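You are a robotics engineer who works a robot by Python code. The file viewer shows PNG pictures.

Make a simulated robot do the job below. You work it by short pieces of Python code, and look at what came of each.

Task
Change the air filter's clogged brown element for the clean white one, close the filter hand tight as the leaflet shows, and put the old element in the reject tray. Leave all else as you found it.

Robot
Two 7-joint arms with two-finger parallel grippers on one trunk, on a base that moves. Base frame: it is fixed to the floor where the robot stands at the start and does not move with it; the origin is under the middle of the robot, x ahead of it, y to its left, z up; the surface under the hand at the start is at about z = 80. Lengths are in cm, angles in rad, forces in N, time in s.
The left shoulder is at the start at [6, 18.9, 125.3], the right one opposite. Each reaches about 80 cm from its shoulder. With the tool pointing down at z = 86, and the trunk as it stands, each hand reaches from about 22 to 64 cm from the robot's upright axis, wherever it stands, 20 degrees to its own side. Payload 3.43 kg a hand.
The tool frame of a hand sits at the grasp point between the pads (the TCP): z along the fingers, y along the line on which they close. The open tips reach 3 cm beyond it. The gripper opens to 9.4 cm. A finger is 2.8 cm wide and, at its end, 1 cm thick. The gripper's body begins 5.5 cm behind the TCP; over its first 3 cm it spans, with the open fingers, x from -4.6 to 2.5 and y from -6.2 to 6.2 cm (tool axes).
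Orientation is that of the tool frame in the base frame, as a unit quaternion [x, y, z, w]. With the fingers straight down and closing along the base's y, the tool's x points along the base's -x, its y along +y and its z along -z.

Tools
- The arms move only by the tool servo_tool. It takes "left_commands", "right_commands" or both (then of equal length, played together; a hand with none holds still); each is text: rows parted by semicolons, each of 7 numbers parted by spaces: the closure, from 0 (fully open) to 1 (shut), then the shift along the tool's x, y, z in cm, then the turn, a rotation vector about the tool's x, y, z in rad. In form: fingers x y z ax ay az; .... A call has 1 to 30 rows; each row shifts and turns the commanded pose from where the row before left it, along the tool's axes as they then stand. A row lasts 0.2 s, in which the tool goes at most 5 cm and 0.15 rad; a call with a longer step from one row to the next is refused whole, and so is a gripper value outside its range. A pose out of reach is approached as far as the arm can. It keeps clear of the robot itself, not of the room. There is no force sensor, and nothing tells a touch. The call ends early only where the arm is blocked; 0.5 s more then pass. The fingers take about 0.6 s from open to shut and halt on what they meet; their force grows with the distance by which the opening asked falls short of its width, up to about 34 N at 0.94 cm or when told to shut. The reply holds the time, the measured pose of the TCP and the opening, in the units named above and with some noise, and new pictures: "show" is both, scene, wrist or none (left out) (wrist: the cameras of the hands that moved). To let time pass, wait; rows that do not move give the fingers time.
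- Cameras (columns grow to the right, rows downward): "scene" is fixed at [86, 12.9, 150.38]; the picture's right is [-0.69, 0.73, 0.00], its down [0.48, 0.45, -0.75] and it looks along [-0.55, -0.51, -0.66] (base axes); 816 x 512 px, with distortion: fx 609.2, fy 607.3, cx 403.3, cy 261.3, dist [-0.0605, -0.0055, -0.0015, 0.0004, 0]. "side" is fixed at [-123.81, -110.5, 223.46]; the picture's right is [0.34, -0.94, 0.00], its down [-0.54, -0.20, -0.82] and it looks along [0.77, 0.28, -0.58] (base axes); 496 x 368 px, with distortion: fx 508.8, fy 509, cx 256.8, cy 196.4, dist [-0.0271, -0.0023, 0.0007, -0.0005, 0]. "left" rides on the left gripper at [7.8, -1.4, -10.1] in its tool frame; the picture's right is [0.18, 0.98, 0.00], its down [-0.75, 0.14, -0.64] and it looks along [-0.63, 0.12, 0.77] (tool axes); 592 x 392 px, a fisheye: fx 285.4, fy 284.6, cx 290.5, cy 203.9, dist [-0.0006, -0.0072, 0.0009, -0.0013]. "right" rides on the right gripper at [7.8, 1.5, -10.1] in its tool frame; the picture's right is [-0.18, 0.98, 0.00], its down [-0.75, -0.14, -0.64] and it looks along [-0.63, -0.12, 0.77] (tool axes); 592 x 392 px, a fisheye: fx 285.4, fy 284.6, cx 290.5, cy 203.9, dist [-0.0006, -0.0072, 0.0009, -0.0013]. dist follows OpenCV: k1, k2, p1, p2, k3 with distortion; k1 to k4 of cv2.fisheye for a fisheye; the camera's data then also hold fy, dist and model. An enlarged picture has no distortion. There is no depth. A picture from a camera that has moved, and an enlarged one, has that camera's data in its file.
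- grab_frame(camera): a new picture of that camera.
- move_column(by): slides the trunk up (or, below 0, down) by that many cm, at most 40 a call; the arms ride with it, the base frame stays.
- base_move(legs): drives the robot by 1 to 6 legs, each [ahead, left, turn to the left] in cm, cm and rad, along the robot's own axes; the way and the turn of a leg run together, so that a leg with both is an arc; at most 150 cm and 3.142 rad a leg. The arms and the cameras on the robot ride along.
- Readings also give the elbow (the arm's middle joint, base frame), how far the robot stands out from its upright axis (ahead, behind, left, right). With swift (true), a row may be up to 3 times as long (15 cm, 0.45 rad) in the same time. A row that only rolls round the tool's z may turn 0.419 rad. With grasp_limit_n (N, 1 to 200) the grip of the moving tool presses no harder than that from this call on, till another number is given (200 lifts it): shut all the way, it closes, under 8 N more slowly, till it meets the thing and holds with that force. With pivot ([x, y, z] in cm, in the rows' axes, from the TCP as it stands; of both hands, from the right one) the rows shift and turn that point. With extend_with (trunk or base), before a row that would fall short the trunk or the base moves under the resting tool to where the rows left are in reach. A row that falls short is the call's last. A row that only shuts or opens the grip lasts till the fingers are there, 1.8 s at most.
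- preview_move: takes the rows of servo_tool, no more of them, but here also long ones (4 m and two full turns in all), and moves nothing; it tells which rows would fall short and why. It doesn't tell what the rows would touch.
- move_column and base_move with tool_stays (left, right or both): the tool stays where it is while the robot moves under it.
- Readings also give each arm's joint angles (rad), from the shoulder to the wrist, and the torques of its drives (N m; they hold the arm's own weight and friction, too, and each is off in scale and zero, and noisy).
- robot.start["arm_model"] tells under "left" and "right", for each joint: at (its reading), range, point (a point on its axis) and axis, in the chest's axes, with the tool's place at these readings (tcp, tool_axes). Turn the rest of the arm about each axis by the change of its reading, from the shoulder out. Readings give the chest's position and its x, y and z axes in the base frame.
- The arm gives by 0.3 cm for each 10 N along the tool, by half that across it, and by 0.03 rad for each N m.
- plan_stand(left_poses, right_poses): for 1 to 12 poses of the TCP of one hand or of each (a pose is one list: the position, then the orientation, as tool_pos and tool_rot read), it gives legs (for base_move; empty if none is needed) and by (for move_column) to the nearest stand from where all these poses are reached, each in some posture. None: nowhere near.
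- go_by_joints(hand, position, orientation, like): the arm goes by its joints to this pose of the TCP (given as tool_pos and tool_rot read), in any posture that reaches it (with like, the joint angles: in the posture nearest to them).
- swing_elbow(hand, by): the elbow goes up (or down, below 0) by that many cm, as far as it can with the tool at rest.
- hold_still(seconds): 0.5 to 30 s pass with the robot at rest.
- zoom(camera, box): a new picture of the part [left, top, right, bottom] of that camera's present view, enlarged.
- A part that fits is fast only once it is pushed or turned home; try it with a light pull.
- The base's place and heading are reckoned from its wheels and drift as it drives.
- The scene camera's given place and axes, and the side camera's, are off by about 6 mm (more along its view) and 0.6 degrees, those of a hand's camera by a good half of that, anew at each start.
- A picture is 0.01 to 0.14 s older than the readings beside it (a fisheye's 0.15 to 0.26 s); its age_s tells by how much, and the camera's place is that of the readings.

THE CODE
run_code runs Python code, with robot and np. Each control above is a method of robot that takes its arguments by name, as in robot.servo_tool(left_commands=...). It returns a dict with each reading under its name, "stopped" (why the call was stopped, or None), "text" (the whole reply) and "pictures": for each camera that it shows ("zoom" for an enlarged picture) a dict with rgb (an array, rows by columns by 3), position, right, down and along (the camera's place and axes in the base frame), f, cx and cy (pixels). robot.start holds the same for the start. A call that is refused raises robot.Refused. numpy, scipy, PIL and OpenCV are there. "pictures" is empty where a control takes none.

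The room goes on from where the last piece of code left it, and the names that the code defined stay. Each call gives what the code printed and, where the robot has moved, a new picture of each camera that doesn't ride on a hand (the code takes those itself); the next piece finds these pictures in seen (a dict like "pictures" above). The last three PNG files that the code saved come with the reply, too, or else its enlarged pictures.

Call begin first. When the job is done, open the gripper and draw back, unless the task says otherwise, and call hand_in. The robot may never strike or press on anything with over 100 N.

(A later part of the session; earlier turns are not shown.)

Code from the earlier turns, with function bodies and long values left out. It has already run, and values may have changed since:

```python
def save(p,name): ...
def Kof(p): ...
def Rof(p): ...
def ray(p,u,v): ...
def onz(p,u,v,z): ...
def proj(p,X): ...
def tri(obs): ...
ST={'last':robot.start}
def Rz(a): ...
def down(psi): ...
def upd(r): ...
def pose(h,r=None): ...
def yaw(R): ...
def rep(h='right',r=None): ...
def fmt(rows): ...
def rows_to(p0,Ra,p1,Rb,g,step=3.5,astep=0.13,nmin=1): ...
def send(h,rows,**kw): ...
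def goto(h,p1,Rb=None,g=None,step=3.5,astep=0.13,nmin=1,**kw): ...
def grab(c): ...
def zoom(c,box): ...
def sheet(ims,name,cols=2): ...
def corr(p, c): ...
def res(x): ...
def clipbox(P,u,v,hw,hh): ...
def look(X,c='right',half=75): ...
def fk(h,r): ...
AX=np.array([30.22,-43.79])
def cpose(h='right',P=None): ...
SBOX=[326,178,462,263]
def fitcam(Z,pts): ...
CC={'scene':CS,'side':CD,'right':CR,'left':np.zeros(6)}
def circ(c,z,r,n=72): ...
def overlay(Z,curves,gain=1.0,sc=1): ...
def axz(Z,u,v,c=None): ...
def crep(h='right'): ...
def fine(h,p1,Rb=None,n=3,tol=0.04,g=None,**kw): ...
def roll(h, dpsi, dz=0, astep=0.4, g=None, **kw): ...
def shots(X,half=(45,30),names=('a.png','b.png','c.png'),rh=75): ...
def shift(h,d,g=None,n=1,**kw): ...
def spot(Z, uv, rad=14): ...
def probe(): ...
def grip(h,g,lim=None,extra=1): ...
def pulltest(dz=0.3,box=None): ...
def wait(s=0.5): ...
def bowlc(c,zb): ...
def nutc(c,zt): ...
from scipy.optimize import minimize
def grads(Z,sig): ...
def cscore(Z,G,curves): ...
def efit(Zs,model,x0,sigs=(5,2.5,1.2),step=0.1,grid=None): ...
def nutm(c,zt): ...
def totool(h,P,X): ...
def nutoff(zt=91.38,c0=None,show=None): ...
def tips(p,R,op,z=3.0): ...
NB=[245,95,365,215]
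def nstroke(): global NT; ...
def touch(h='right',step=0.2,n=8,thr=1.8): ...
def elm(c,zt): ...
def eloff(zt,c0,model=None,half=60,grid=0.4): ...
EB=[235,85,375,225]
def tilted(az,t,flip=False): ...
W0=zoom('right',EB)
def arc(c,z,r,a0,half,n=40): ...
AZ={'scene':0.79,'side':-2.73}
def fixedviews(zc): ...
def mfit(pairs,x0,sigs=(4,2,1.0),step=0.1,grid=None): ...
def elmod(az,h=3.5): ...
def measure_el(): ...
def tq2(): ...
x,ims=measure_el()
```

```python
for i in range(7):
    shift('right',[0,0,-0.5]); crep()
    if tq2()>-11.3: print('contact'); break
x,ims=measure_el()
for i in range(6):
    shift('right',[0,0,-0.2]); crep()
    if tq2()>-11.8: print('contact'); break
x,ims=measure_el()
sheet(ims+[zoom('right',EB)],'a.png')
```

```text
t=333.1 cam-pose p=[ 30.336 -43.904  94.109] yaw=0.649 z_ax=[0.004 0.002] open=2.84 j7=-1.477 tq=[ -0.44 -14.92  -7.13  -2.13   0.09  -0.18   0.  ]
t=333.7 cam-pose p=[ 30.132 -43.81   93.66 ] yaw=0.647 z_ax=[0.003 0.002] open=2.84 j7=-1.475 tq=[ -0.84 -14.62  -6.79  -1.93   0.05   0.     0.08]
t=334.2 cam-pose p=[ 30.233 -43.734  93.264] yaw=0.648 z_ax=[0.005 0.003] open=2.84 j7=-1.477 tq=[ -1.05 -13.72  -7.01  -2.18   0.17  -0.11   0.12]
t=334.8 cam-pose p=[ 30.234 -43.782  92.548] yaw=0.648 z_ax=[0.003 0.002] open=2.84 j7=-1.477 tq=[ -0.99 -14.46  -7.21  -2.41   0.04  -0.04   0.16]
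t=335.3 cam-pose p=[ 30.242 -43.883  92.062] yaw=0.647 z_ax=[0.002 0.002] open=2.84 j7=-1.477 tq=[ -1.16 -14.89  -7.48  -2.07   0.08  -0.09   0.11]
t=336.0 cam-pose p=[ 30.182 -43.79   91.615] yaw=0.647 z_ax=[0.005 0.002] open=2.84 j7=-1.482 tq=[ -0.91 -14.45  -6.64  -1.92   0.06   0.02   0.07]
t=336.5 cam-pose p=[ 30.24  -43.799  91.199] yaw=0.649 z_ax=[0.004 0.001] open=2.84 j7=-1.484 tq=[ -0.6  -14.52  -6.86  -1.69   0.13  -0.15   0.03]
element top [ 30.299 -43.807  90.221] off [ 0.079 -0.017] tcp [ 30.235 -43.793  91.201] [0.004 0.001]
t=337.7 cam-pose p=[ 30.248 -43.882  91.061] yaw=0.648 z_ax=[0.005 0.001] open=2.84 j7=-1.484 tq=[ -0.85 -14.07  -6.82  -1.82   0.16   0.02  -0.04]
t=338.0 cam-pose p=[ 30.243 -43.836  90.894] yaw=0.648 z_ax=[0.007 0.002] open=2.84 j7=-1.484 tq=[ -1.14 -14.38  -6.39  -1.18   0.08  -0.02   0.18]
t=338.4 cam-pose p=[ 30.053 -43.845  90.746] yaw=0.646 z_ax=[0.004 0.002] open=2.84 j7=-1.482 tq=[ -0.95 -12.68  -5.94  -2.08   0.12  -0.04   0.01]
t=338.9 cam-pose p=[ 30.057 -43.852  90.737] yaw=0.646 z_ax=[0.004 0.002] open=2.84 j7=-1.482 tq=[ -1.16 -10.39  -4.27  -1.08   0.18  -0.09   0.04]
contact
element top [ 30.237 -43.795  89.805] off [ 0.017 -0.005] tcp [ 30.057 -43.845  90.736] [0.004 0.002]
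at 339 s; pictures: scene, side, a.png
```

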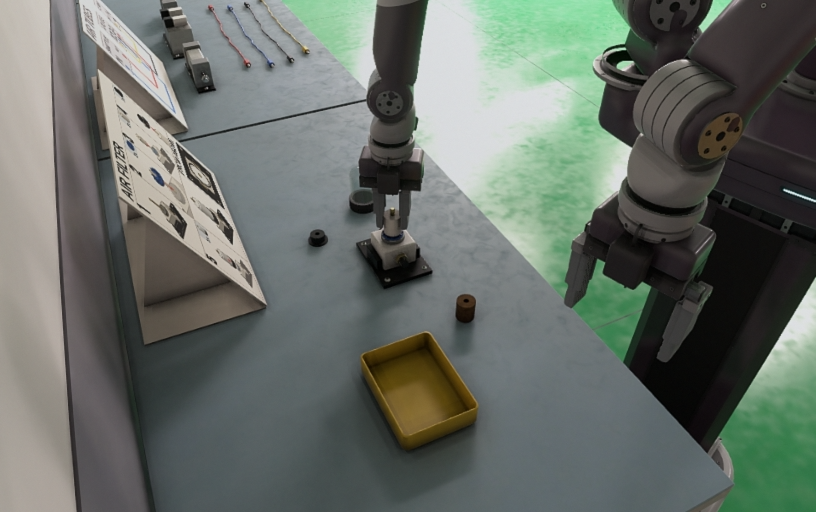

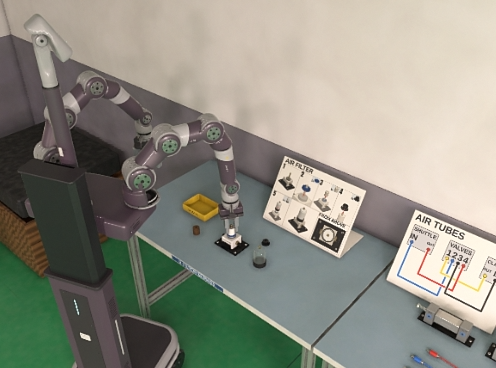

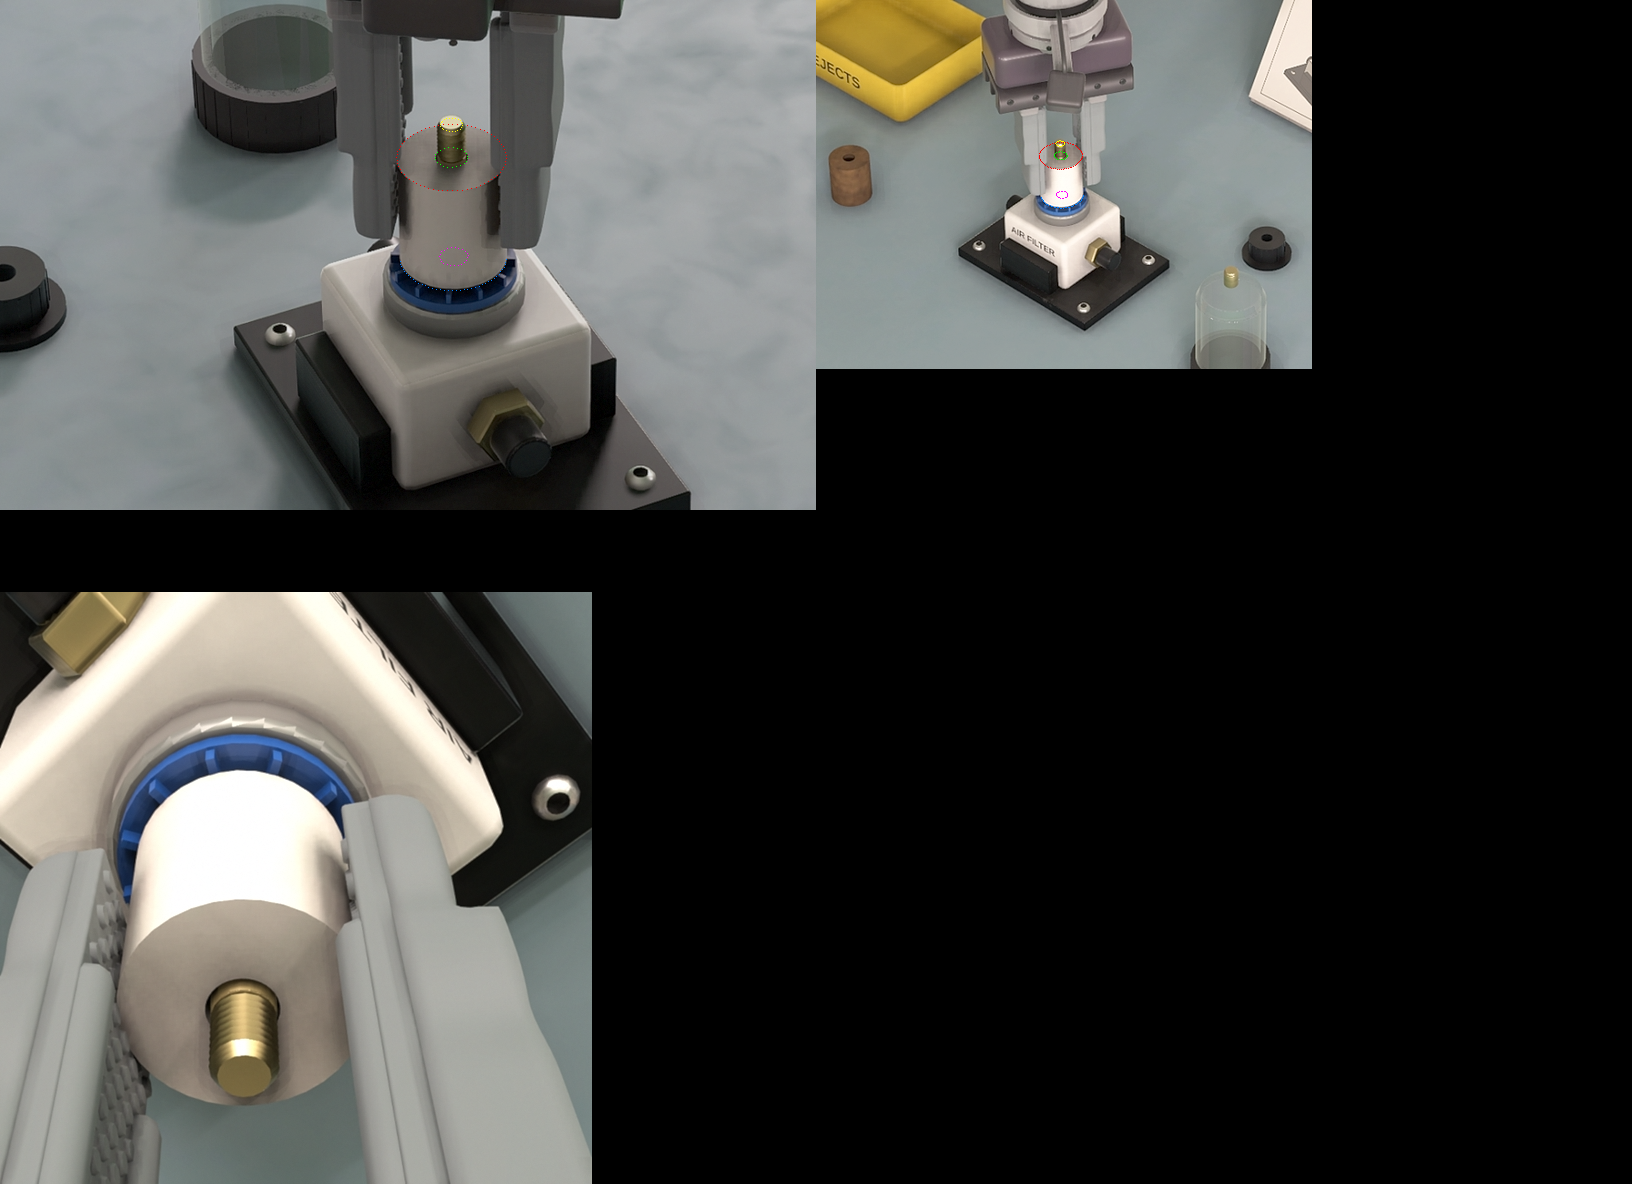

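```python
shift('right',[0,0,0.25]); grip('right',0.5,extra=2); shift('right',[0,0,7],n=4)
ZEL=zoom('scene',SBOX)
NUT=np.array([35.95,-57.2])
goto('right',[*NUT,97],down(-0.4)); goto('right',[*NUT,87],down(-0.4),step=2.5)
d,im0=eloff(81.58,NUT,model=nutm,grid=0.5)
shift('right',[d[0],d[1],83.55-cpose()[0][2]],n=3)
d,im=eloff(81.58,NUT,model=nutm)
sheet([im0,im,ZEL],'a.png')
```

```text
obj [ 35.979 -57.075] in tool [-0.111  0.128  5.582] world off [0.152 0.075] p [ 35.848 -57.153  87.163] yaw -0.398 [-0.004  0.001]
obj [ 36.072 -57.264] in tool [0.017 0.042 2.025] world off [0.001 0.045] p [ 36.078 -57.305  83.605] yaw -0.396 [-0.004 -0.002]
at 347 s; pictures: scene, side, a.png
```

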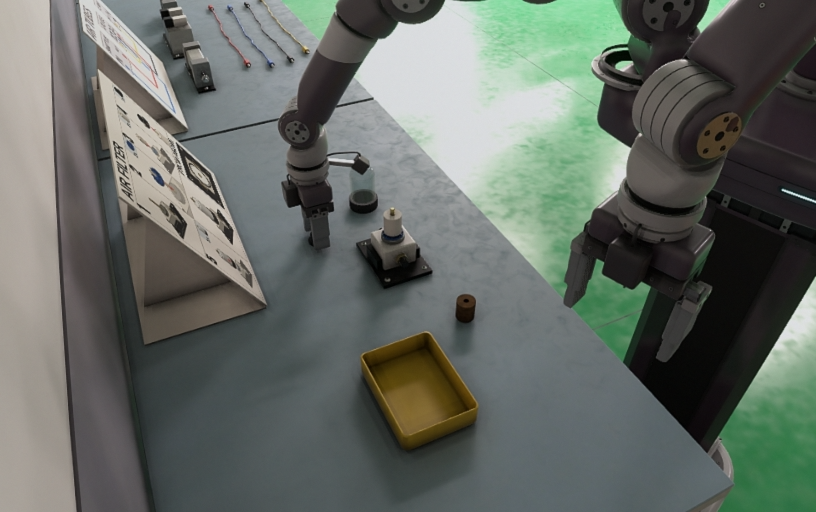

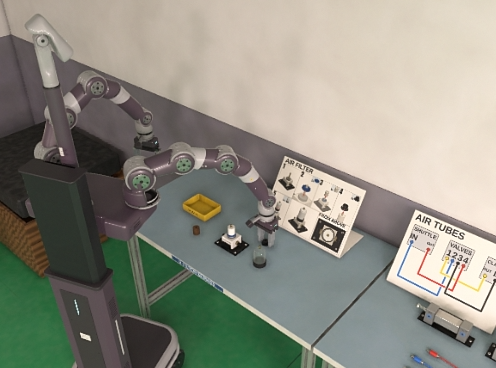

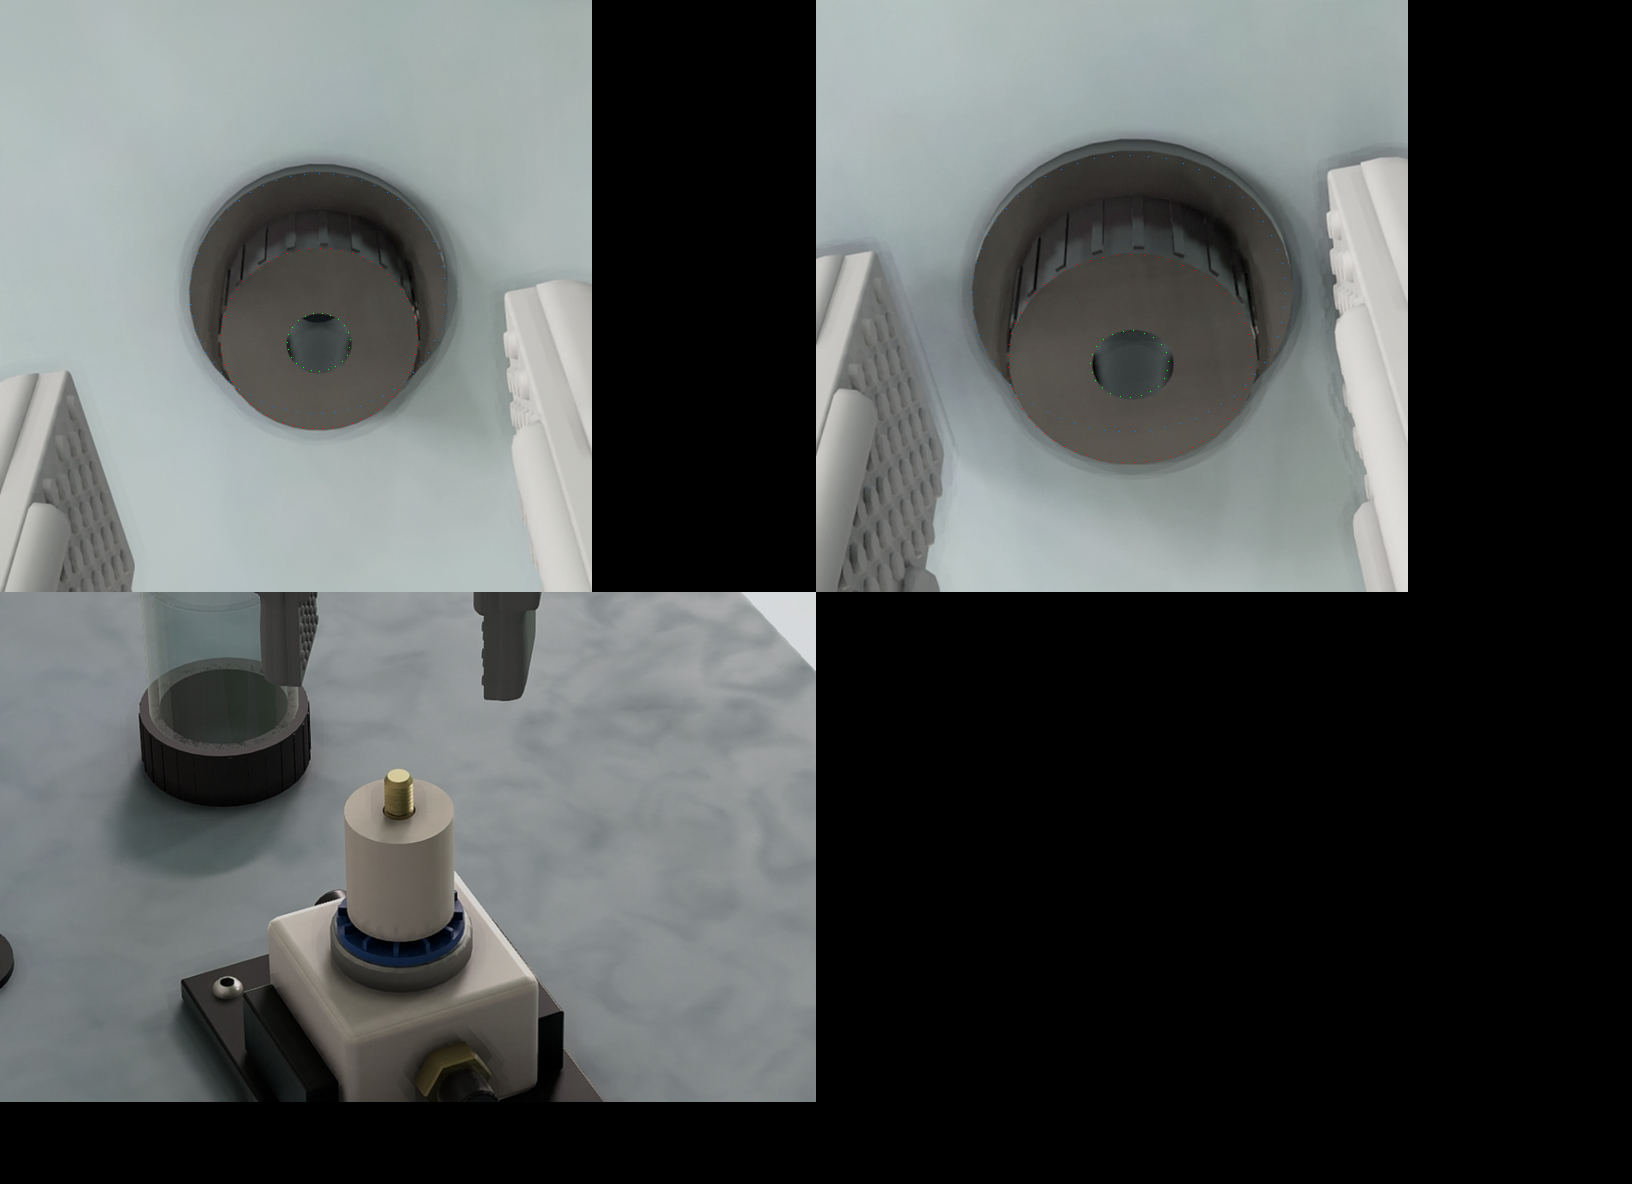

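```python
shift('right',[0,0.03,-0.1]); grip('right',0.66); grip('right',1.0,lim=200,extra=2); wait(); crep(); N2=zoom('right',NB)
shift('right',[0,0,14],n=6)
goto('right',[*AX,97.5],down(0.65),step=2.5); goto('right',[*AX,95.2],down(0.65),step=1); wait(); p,R=crep()
def nutmod(az):
    return lambda x:[circ(x[:2],x[2],1.31,72),circ(x[:2],x[2],0.42,24),arc(x[:2],x[2]-1.6,1.8,az,1.2),arc(x[:2],x[2]-1.35,1.8,az,1.2,20)]
def measure_nut():
    wait(); p,R=cpose(); V=fixedviews(p[2]-3.5)
    pairs=[(V[k],nutmod(AZ[k])) for k in V]
    x=mfit(pairs,p+[0,0,-1.92],grid=0.25)
    print('nut top',x,'off',x[:2]-AX,'tcp',p,R[:2,2])
    return x,[overlay(Z,m(x)+[circ(AX,90.91,0.3,24)],gain=1.5,sc=2)[a:b,c:e] for (Z,m),(a,b,c,e) in zip(pairs,[(150,750,600,1200),(180,580,300,700)])]
x,ims=measure_nut()
sheet(ims+[N2,zoom('right',NB)],'a.png')
```

```text
t=350.6 cam-pose p=[ 36.011 -57.211  83.435] yaw=-0.396 z_ax=[-0.005  0.001] open=2.48 j7=-0.501 tq=[ -1.06 -18.57  -8.22  -3.42   0.09   0.08   0.08]
t=356.0 cam-pose p=[ 30.325 -43.965  95.078] yaw=0.648 z_ax=[ 0.006 -0.001] open=2.48 j7=-1.466 tq=[ -0.63 -13.68  -6.78  -2.42   0.07   0.04   0.02]
nut top [ 30.29  -44.104  93.339] off [ 0.07  -0.314] tcp [ 30.315 -43.955  95.078] [ 0.006 -0.001]
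at 357 s; pictures: scene, side, a.png
```

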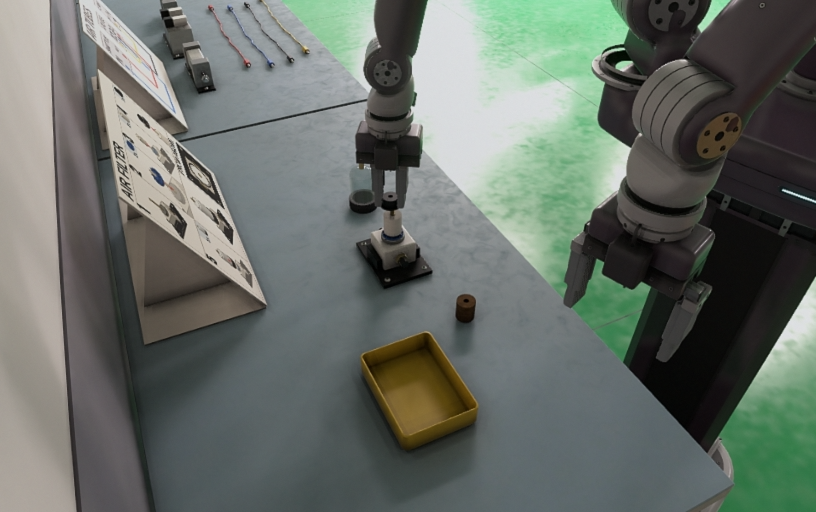

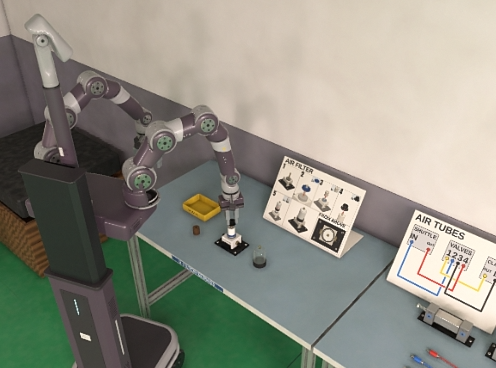

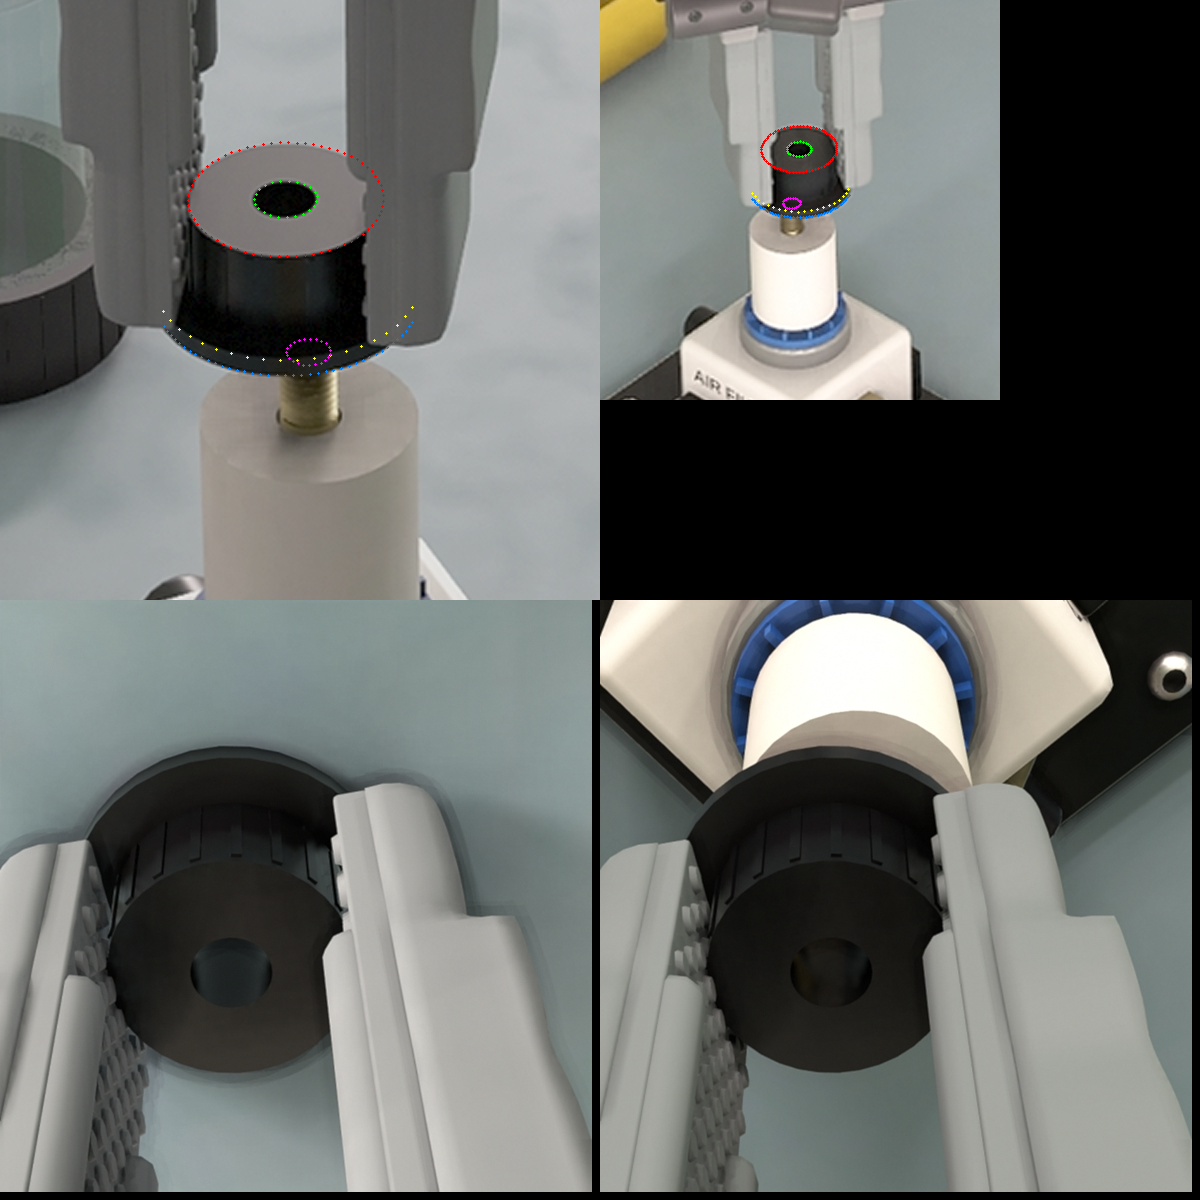

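```python
shift('right',[-0.07,0.314,-0.55],n=2)
x,ims=measure_nut()
for i in range(5):
    e=x[:2]-AX
    if np.linalg.norm(e)<0.045: break
    shift('right',[-e[0]*0.7,-e[1]*0.7,0]); x,ims=measure_nut()
crep()
sheet(ims+[zoom('right',NB)],'a.png')
```

```text
nut top [ 30.115 -43.735  92.834] off [-0.105  0.055] tcp [ 30.103 -43.647  94.449] [ 0.005 -0.002]
nut top [ 30.215 -43.689  92.816] off [-0.005  0.101] tcp [ 30.35  -43.723  94.425] [ 0.005 -0.001]
nut top [ 30.302 -43.776  92.806] off [0.082 0.014] tcp [ 30.366 -43.81   94.639] [ 0.005 -0.002]
nut top [ 30.199 -43.741  92.823] off [-0.021  0.049] tcp [ 30.138 -43.657  94.518] [ 0.005 -0.002]
nut top [ 30.224 -43.755  92.806] off [0.004 0.035] tcp [ 30.158 -43.677  94.498] [ 0.005 -0.002]
t=361.5 cam-pose p=[ 30.158 -43.677  94.498] yaw=0.647 z_ax=[ 0.005 -0.002] open=2.48 j7=-1.461 tq=[ -0.6  -14.09  -6.66  -1.83   0.08   0.1    0.05]
at 362 s; pictures: scene, side, a.png
```

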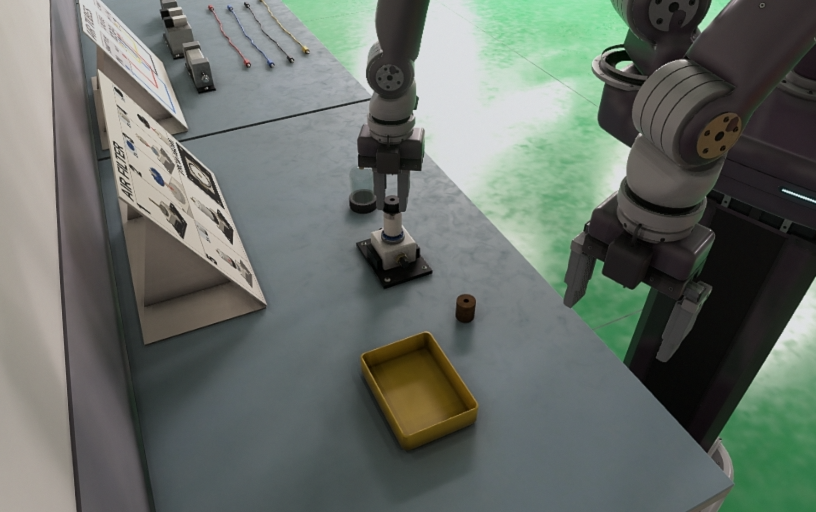

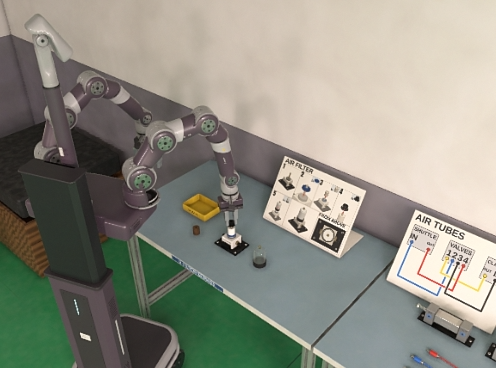

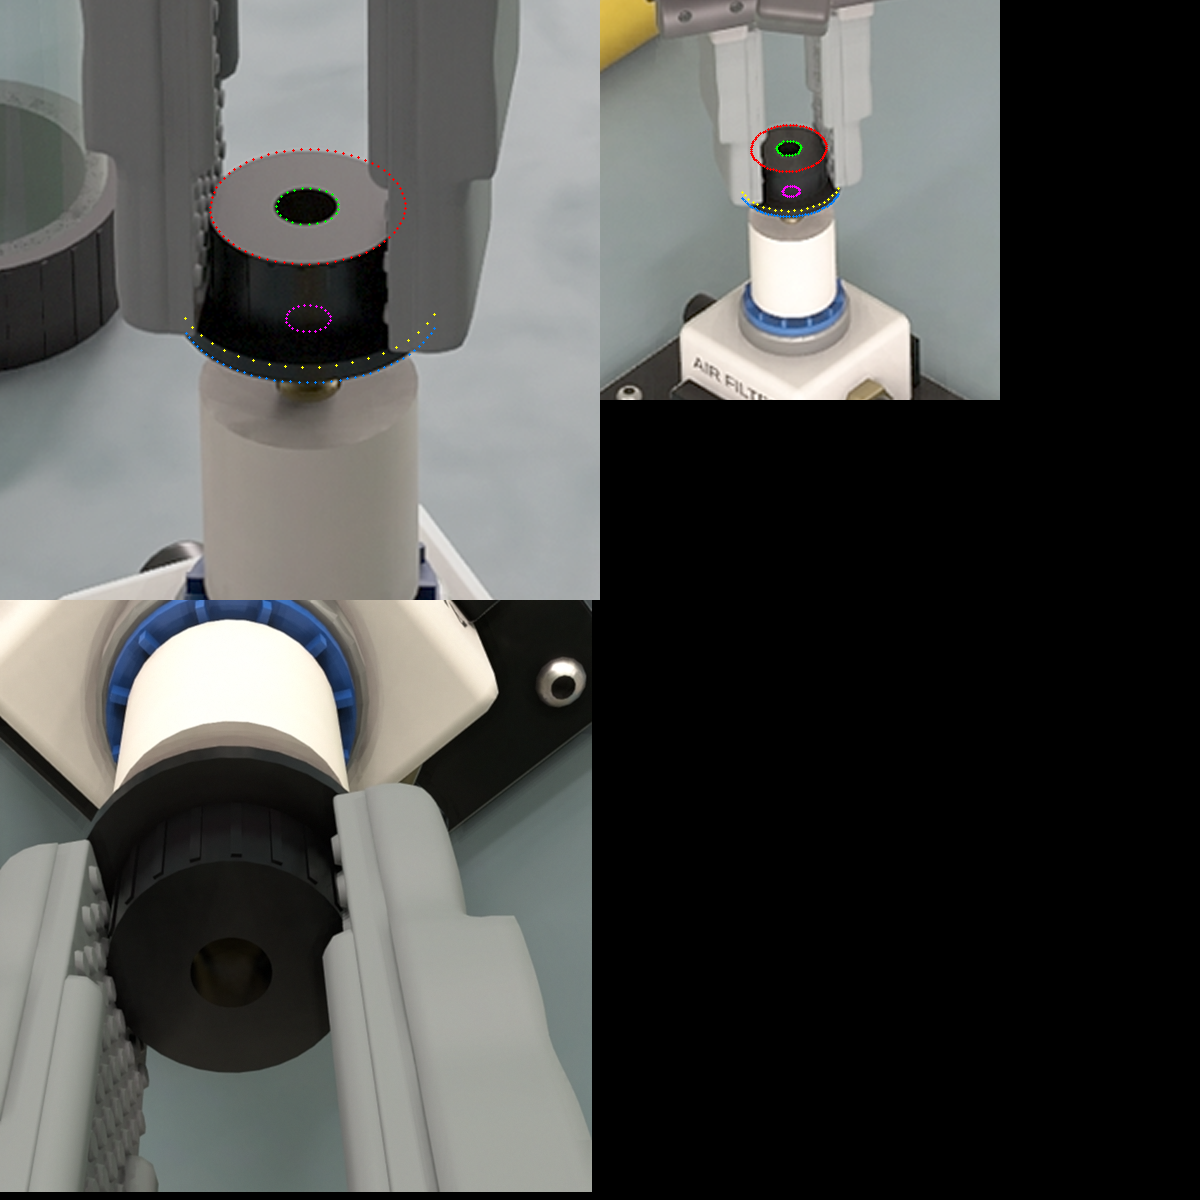

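```python
for i in range(8):
    shift('right',[0,0,-0.2]); crep()
    if tq2()>-12.0: print('contact'); break
x,ims=measure_nut()
sheet(ims+[zoom('right',NB)],'a.png')
```

```text
t=362.1 cam-pose p=[ 30.456 -43.627  94.434] yaw=0.648 z_ax=[ 0.005 -0.   ] open=2.48 j7=-1.461 tq=[ -0.93 -14.    -6.7   -1.92   0.1   -0.07   0.04]
t=362.7 cam-pose p=[ 30.289 -43.675  94.2  ] yaw=0.647 z_ax=[ 0.005 -0.002] open=2.48 j7=-1.463 tq=[ -0.78 -14.32  -6.88  -1.62   0.09   0.01   0.04]
t=363.3 cam-pose p=[ 30.481 -43.775  94.025] yaw=0.647 z_ax=[ 0.005 -0.001] open=2.48 j7=-1.463 tq=[ -0.69 -14.09  -6.63  -1.96   0.12  -0.03   0.01]
t=364.0 cam-pose p=[ 30.291 -43.783  93.869] yaw=0.648 z_ax=[ 0.006 -0.   ] open=2.48 j7=-1.466 tq=[ -0.46 -14.68  -6.87  -2.35   0.03  -0.31   0.13]
t=364.4 cam-pose p=[ 30.239 -43.663  93.684] yaw=0.648 z_ax=[0.003 0.   ] open=2.48 j7=-1.463 tq=[ -0.74 -13.56  -7.63  -3.06  -0.01  -0.5    0.09]
t=364.8 cam-pose p=[ 30.235 -43.656  93.686] yaw=0.648 z_ax=[ 0.003 -0.001] open=2.48 j7=-1.457 tq=[ -1.54 -11.21  -5.9   -2.27   0.27  -0.38  -0.06]
contact
nut top [ 30.254 -43.749  91.912] off [0.034 0.041] tcp [ 30.238 -43.658  93.681] [ 0.003 -0.001]
at 365 s; pictures: scene, side, a.png
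```

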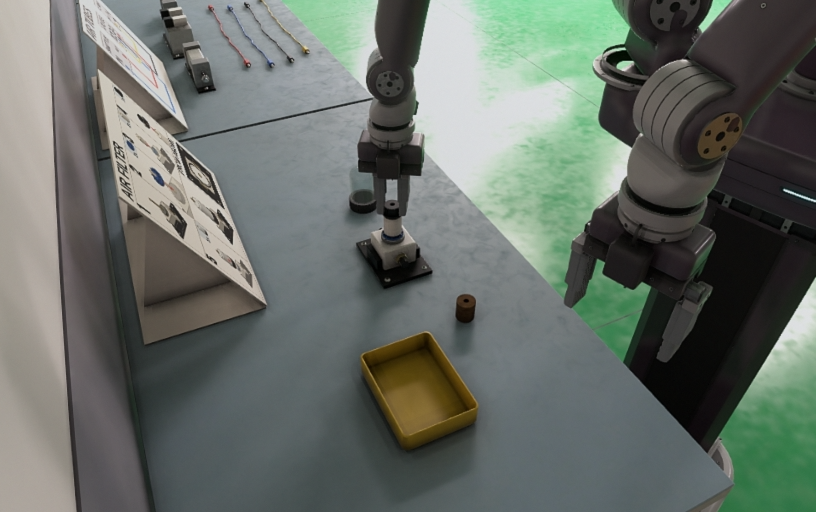

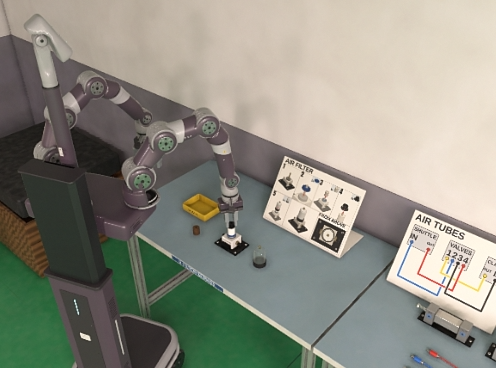

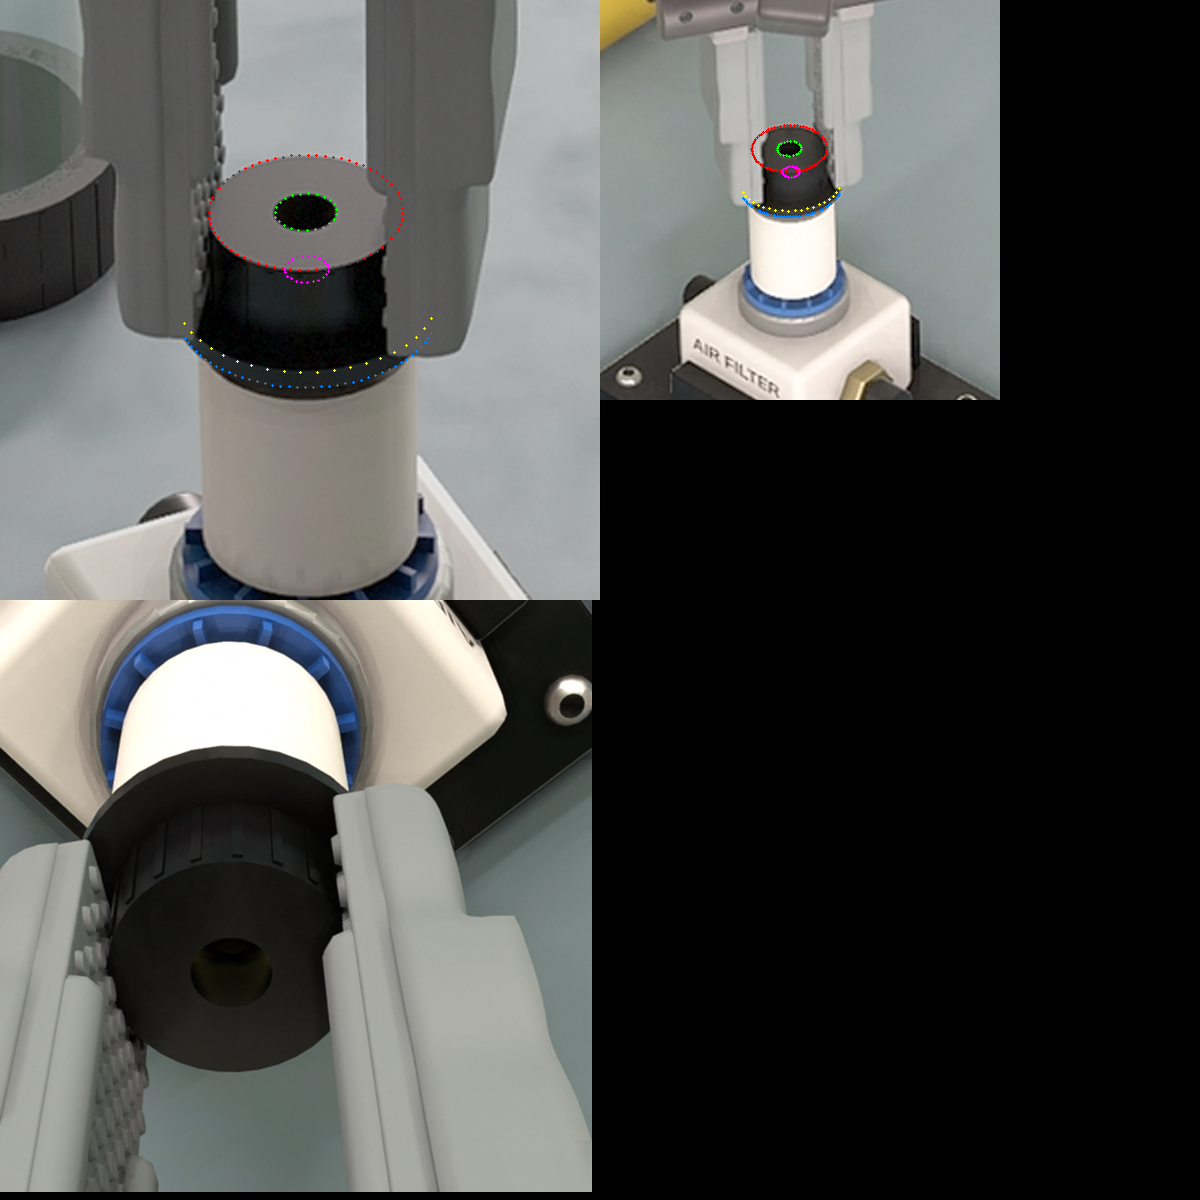

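```python
shift('right',[-0.03,-0.03,0])
NI=0
for i in range(6):
    roll('right',-0.695,dz=-0.014,pivot=[0.1,0,0]); crep(); NI+=0.695
wait(); a=zoom('right',NB)
shift('right',[0,0,0.3]); crep(); shift('right',[0,0,0.25]); crep(); wait(); b=zoom('right',NB)
o=shots([*AX,90],half=(42.5,31),rh=60)
sheet([a,b,o['scene'],o['side']],'a.png')
```

```text
t=367.1 cam-pose p=[ 30.329 -43.837  93.642] yaw=-0.047 z_ax=[ 0.003 -0.001] open=2.48 j7=-0.752 tq=[ -0.92 -11.48  -6.69  -2.4    0.14  -0.37  -0.04]
t=368.4 cam-pose p=[ 30.419 -43.942  93.641] yaw=-0.741 z_ax=[ 0.004 -0.005] open=2.48 j7=-0.059 tq=[ -0.78 -12.19  -5.77  -2.21   0.1   -0.59   0.03]
t=369.7 cam-pose p=[ 30.284 -44.002  93.575] yaw=-1.431 z_ax=[0.003 0.001] open=2.48 j7=0.618 tq=[ -0.5  -11.74  -6.24  -2.21   0.23  -0.63   0.02]
t=371.2 cam-pose p=[ 30.123 -43.81   93.697] yaw=-2.132 z_ax=[ 0.003 -0.001] open=2.48 j7=1.318 tq=[ -1.15 -13.73  -6.69  -2.51   0.02  -0.56   0.14]
t=372.8 cam-pose p=[ 30.098 -43.754  93.577] yaw=-2.826 z_ax=[ 0.002 -0.001] open=2.48 j7=2.023 tq=[ -0.82 -12.24  -6.6   -2.98   0.17  -0.83   0.12]
t=374.1 cam-pose p=[ 29.988 -43.742  93.635] yaw=2.758 z_ax=[0.003 0.   ] open=2.48 j7=2.707 tq=[ -0.6  -13.13  -6.95  -2.59   0.08  -0.9    0.03]
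t=375.0 cam-pose p=[ 29.991 -43.737  93.644] yaw=2.758 z_ax=[ 0.001 -0.   ] open=2.48 j7=2.717 tq=[ -0.96 -16.38  -8.22  -3.53   0.07  -0.96   0.09]
t=375.4 cam-pose p=[ 30.05  -43.741  93.588] yaw=2.759 z_ax=[0.    0.002] open=2.48 j7=2.719 tq=[ -0.45 -19.4  -10.67  -4.43   0.08  -0.91   0.11]
at 376 s; pictures: scene, side, a.png
```

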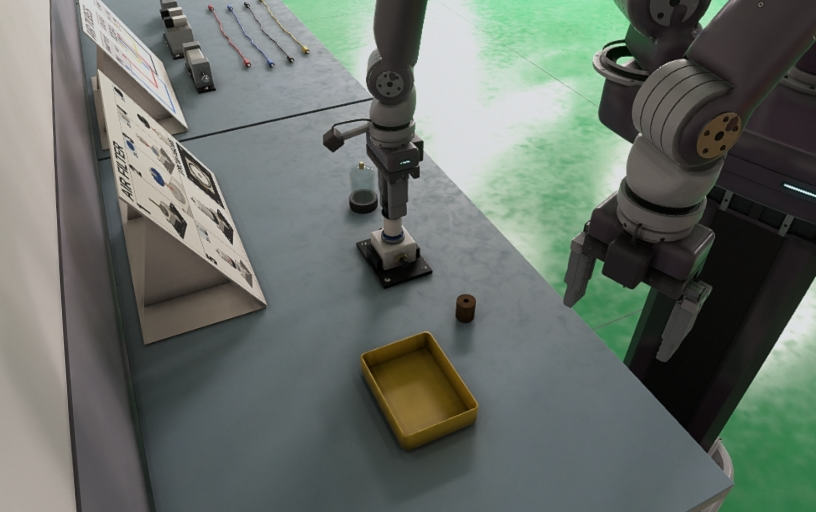

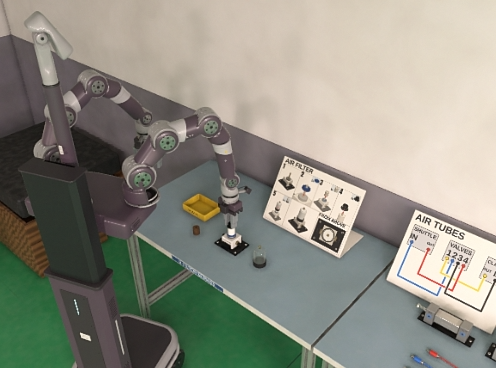

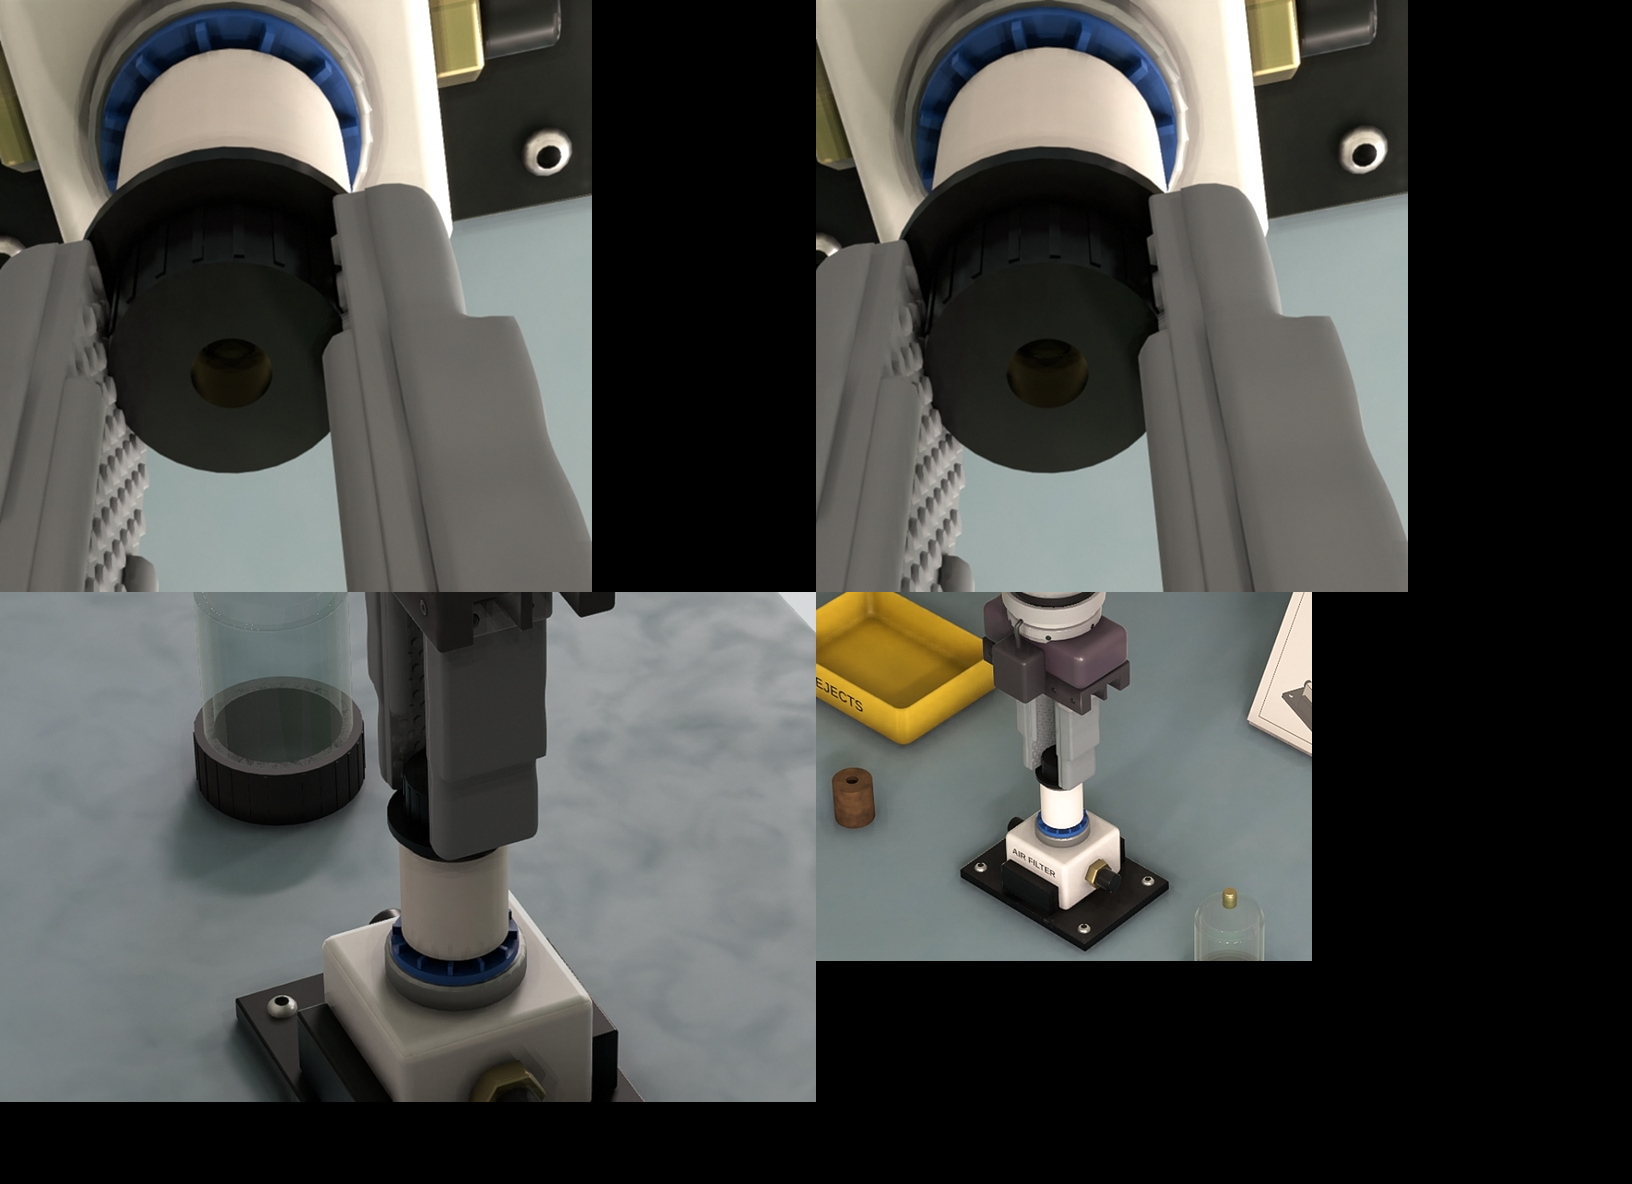

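```python
def tq7(): return ST['last']['right_joint torques'][6]
def nprep(lim):
    grip('right',0.6); roll('right',5.54)
    zt=max(91.38,91.89-NI*0.125/6.283)
    d,im=nutoff(zt)
    p,_=cpose(); zz=(p[2]+pose('right')[0][2])/2
    shift('right',[d[0]*0.7,d[1]*0.7,0.7*(zt+1.9-zz)])
    grip('right',1.0,lim=lim,extra=2); crep()
def nin(lim=15):
    global NI
    nprep(lim)
    for i in range(7):
        roll('right',-5.54/7,dz=-0.016); crep(); NI+=5.54/7
        if tq7()>0.3: print('torque'); break
    wait(); print('NI',NI); return zoom('right',NB)
shift('right',[0,0,-0.5])
ims=[nin() for _ in range(3)]
o=shots([*AX,90],half=(42.5,31),rh=60)
sheet(ims+[o['scene']],'a.png')
```

```text
nut in tool [ 0.037 -0.136  1.525] world off [0.138 0.025] p [ 30.102 -43.874  93.331] yaw 2.017
t=383.7 cam-pose p=[ 30.253 -43.768  93.742] yaw=2.017 z_ax=[ 0.005 -0.004] open=2.5 j7=-2.831 tq=[ -0.87 -15.63  -7.98  -2.27   0.06  -0.27   0.04]
t=385.5 cam-pose p=[ 30.242 -43.74   93.763] yaw=1.219 z_ax=[ 0.003 -0.003] open=2.5 j7=-2.014 tq=[ -0.94 -15.55  -8.86  -3.76   0.19  -0.52  -0.03]
t=387.0 cam-pose p=[ 30.236 -43.762  93.637] yaw=0.432 z_ax=[0.006 0.006] open=2.52 j7=-1.272 tq=[ -0.51 -15.4   -9.05  -3.48   0.11  -0.54   0.05]
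t=388.5 cam-pose p=[ 30.198 -43.757  93.556] yaw=-0.356 z_ax=[ 0.002 -0.   ] open=2.52 j7=-0.454 tq=[ -0.5  -17.41  -9.69  -3.9    0.1   -0.82   0.08]
t=390.4 cam-pose p=[ 30.25  -43.874  93.666] yaw=-1.156 z_ax=[0.005 0.   ] open=2.49 j7=0.339 tq=[ -1.37 -15.73  -8.7   -3.74   0.21  -0.63   0.02]
t=392.0 cam-pose p=[ 30.097 -43.791  93.622] yaw=-1.942 z_ax=[0.004 0.002] open=2.48 j7=1.121 tq=[ -0.49 -15.9   -9.36  -3.97   0.14  -0.79   0.01]
t=393.6 cam-pose p=[ 30.189 -43.797  93.672] yaw=-2.733 z_ax=[ 0.004 -0.001] open=2.48 j7=1.925 tq=[ -0.71 -17.08  -8.68  -2.96   0.18  -0.51   0.15]
t=395.3 cam-pose p=[ 30.155 -43.839  93.517] yaw=2.757 z_ax=[ 0.006 -0.001] open=2.48 j7=2.704 tq=[ -0.97 -17.8   -9.83  -3.59   0.15  -0.89   0.1 ]
NI 9.710000000000003
nut in tool [ 0.004 -0.073  2.102] world off [0.068 0.028] p [ 30.261 -43.836  93.798] yaw 2.017
t=402.7 cam-pose p=[ 30.13  -43.835  93.506] yaw=2.015 z_ax=[ 0.005 -0.002] open=2.52 j7=-2.836 tq=[ -0.57 -13.07  -5.72  -0.67   0.12   0.42  -0.01]
t=404.3 cam-pose p=[ 30.248 -43.779  93.675] yaw=1.218 z_ax=[ 0.002 -0.004] open=2.52 j7=-2.016 tq=[ -1.19 -13.21  -7.33  -2.48   0.21   0.     0.07]
t=405.9 cam-pose p=[ 30.235 -43.777  93.54 ] yaw=0.433 z_ax=[ 0.003 -0.001] open=2.52 j7=-1.237 tq=[ -0.81 -14.92  -7.89  -3.19   0.23  -0.17   0.01]
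t=407.4 cam-pose p=[ 30.223 -43.884  93.575] yaw=-0.361 z_ax=[ 0.002 -0.006] open=2.52 j7=-0.431 tq=[ -1.86 -14.57  -7.46  -2.47   0.17  -0.3    0.05]
t=409.4 cam-pose p=[ 30.16  -43.746  93.589] yaw=-1.155 z_ax=[0.006 0.   ] open=2.52 j7=0.333 tq=[ -1.   -13.99  -7.72  -2.49   0.18  -0.29  -0.02]
t=410.9 cam-pose p=[ 30.219 -43.835  93.455] yaw=-1.944 z_ax=[ 0.004 -0.003] open=2.52 j7=1.138 tq=[ -0.89 -13.99  -7.3   -2.89   0.16  -0.19   0.04]
t=412.5 cam-pose p=[ 30.2   -43.74   93.442] yaw=-2.740 z_ax=[ 0.    -0.002] open=2.52 j7=1.96 tq=[ -1.55 -15.13  -8.12  -3.08   0.31  -0.22  -0.03]
t=414.0 cam-pose p=[ 30.203 -43.789  93.525] yaw=2.755 z_ax=[ 0.001 -0.002] open=2.52 j7=2.742 tq=[ -2.5  -15.    -7.6   -2.21   0.32  -0.18   0.05]
NI 15.250000000000005
nut in tool [ 0.029 -0.003  1.92 ] world off [ 0.015 -0.025] p [ 30.231 -43.713  93.507] yaw 2.011
t=420.9 cam-pose p=[ 30.12  -43.789  93.448] yaw=2.008 z_ax=[ 0.004 -0.001] open=2.5 j7=-2.817 tq=[ -1.86 -13.86  -6.91  -2.03   0.17  -0.14   0.11]
t=422.6 cam-pose p=[ 30.122 -43.807  93.469] yaw=1.220 z_ax=[0.004 0.002] open=2.5 j7=-2.047 tq=[ -0.89 -13.5   -7.63  -2.26   0.25  -0.14  -0.01]
t=424.2 cam-pose p=[ 30.276 -43.773  93.573] yaw=0.426 z_ax=[ 0.005 -0.002] open=2.48 j7=-1.232 tq=[ -0.72 -15.76  -8.01  -2.64   0.17  -0.23   0.  ]
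t=425.9 cam-pose p=[ 30.338 -43.83   93.532] yaw=-0.368 z_ax=[ 0.    -0.002] open=2.47 j7=-0.422 tq=[ -1.77 -15.09  -7.99  -2.55   0.09  -0.26   0.08]
t=427.6 cam-pose p=[ 30.135 -43.807  93.597] yaw=-1.159 z_ax=[ 0.005 -0.001] open=2.47 j7=0.356 tq=[ -2.37 -15.34  -8.02  -2.9    0.3   -0.27   0.06]
t=429.3 cam-pose p=[ 30.259 -43.817  93.369] yaw=-1.951 z_ax=[ 0.005 -0.001] open=2.47 j7=1.136 tq=[ -1.28 -16.74  -8.76  -2.6    0.15  -0.34   0.12]
t=430.8 cam-pose p=[ 30.182 -43.717  93.525] yaw=-2.743 z_ax=[-0.    -0.003] open=2.47 j7=1.962 tq=[ -2.35 -15.75  -8.91  -3.98   0.21  -0.67   0.05]
t=432.2 cam-pose p=[ 30.201 -43.73   93.503] yaw=2.756 z_ax=[0.005 0.001] open=2.47 j7=2.702 tq=[ -0.73 -15.67  -8.91  -3.16   0.21  -0.67   0.03]
NI 20.790000000000006
at 433 s; pictures: scene, side, a.png
```

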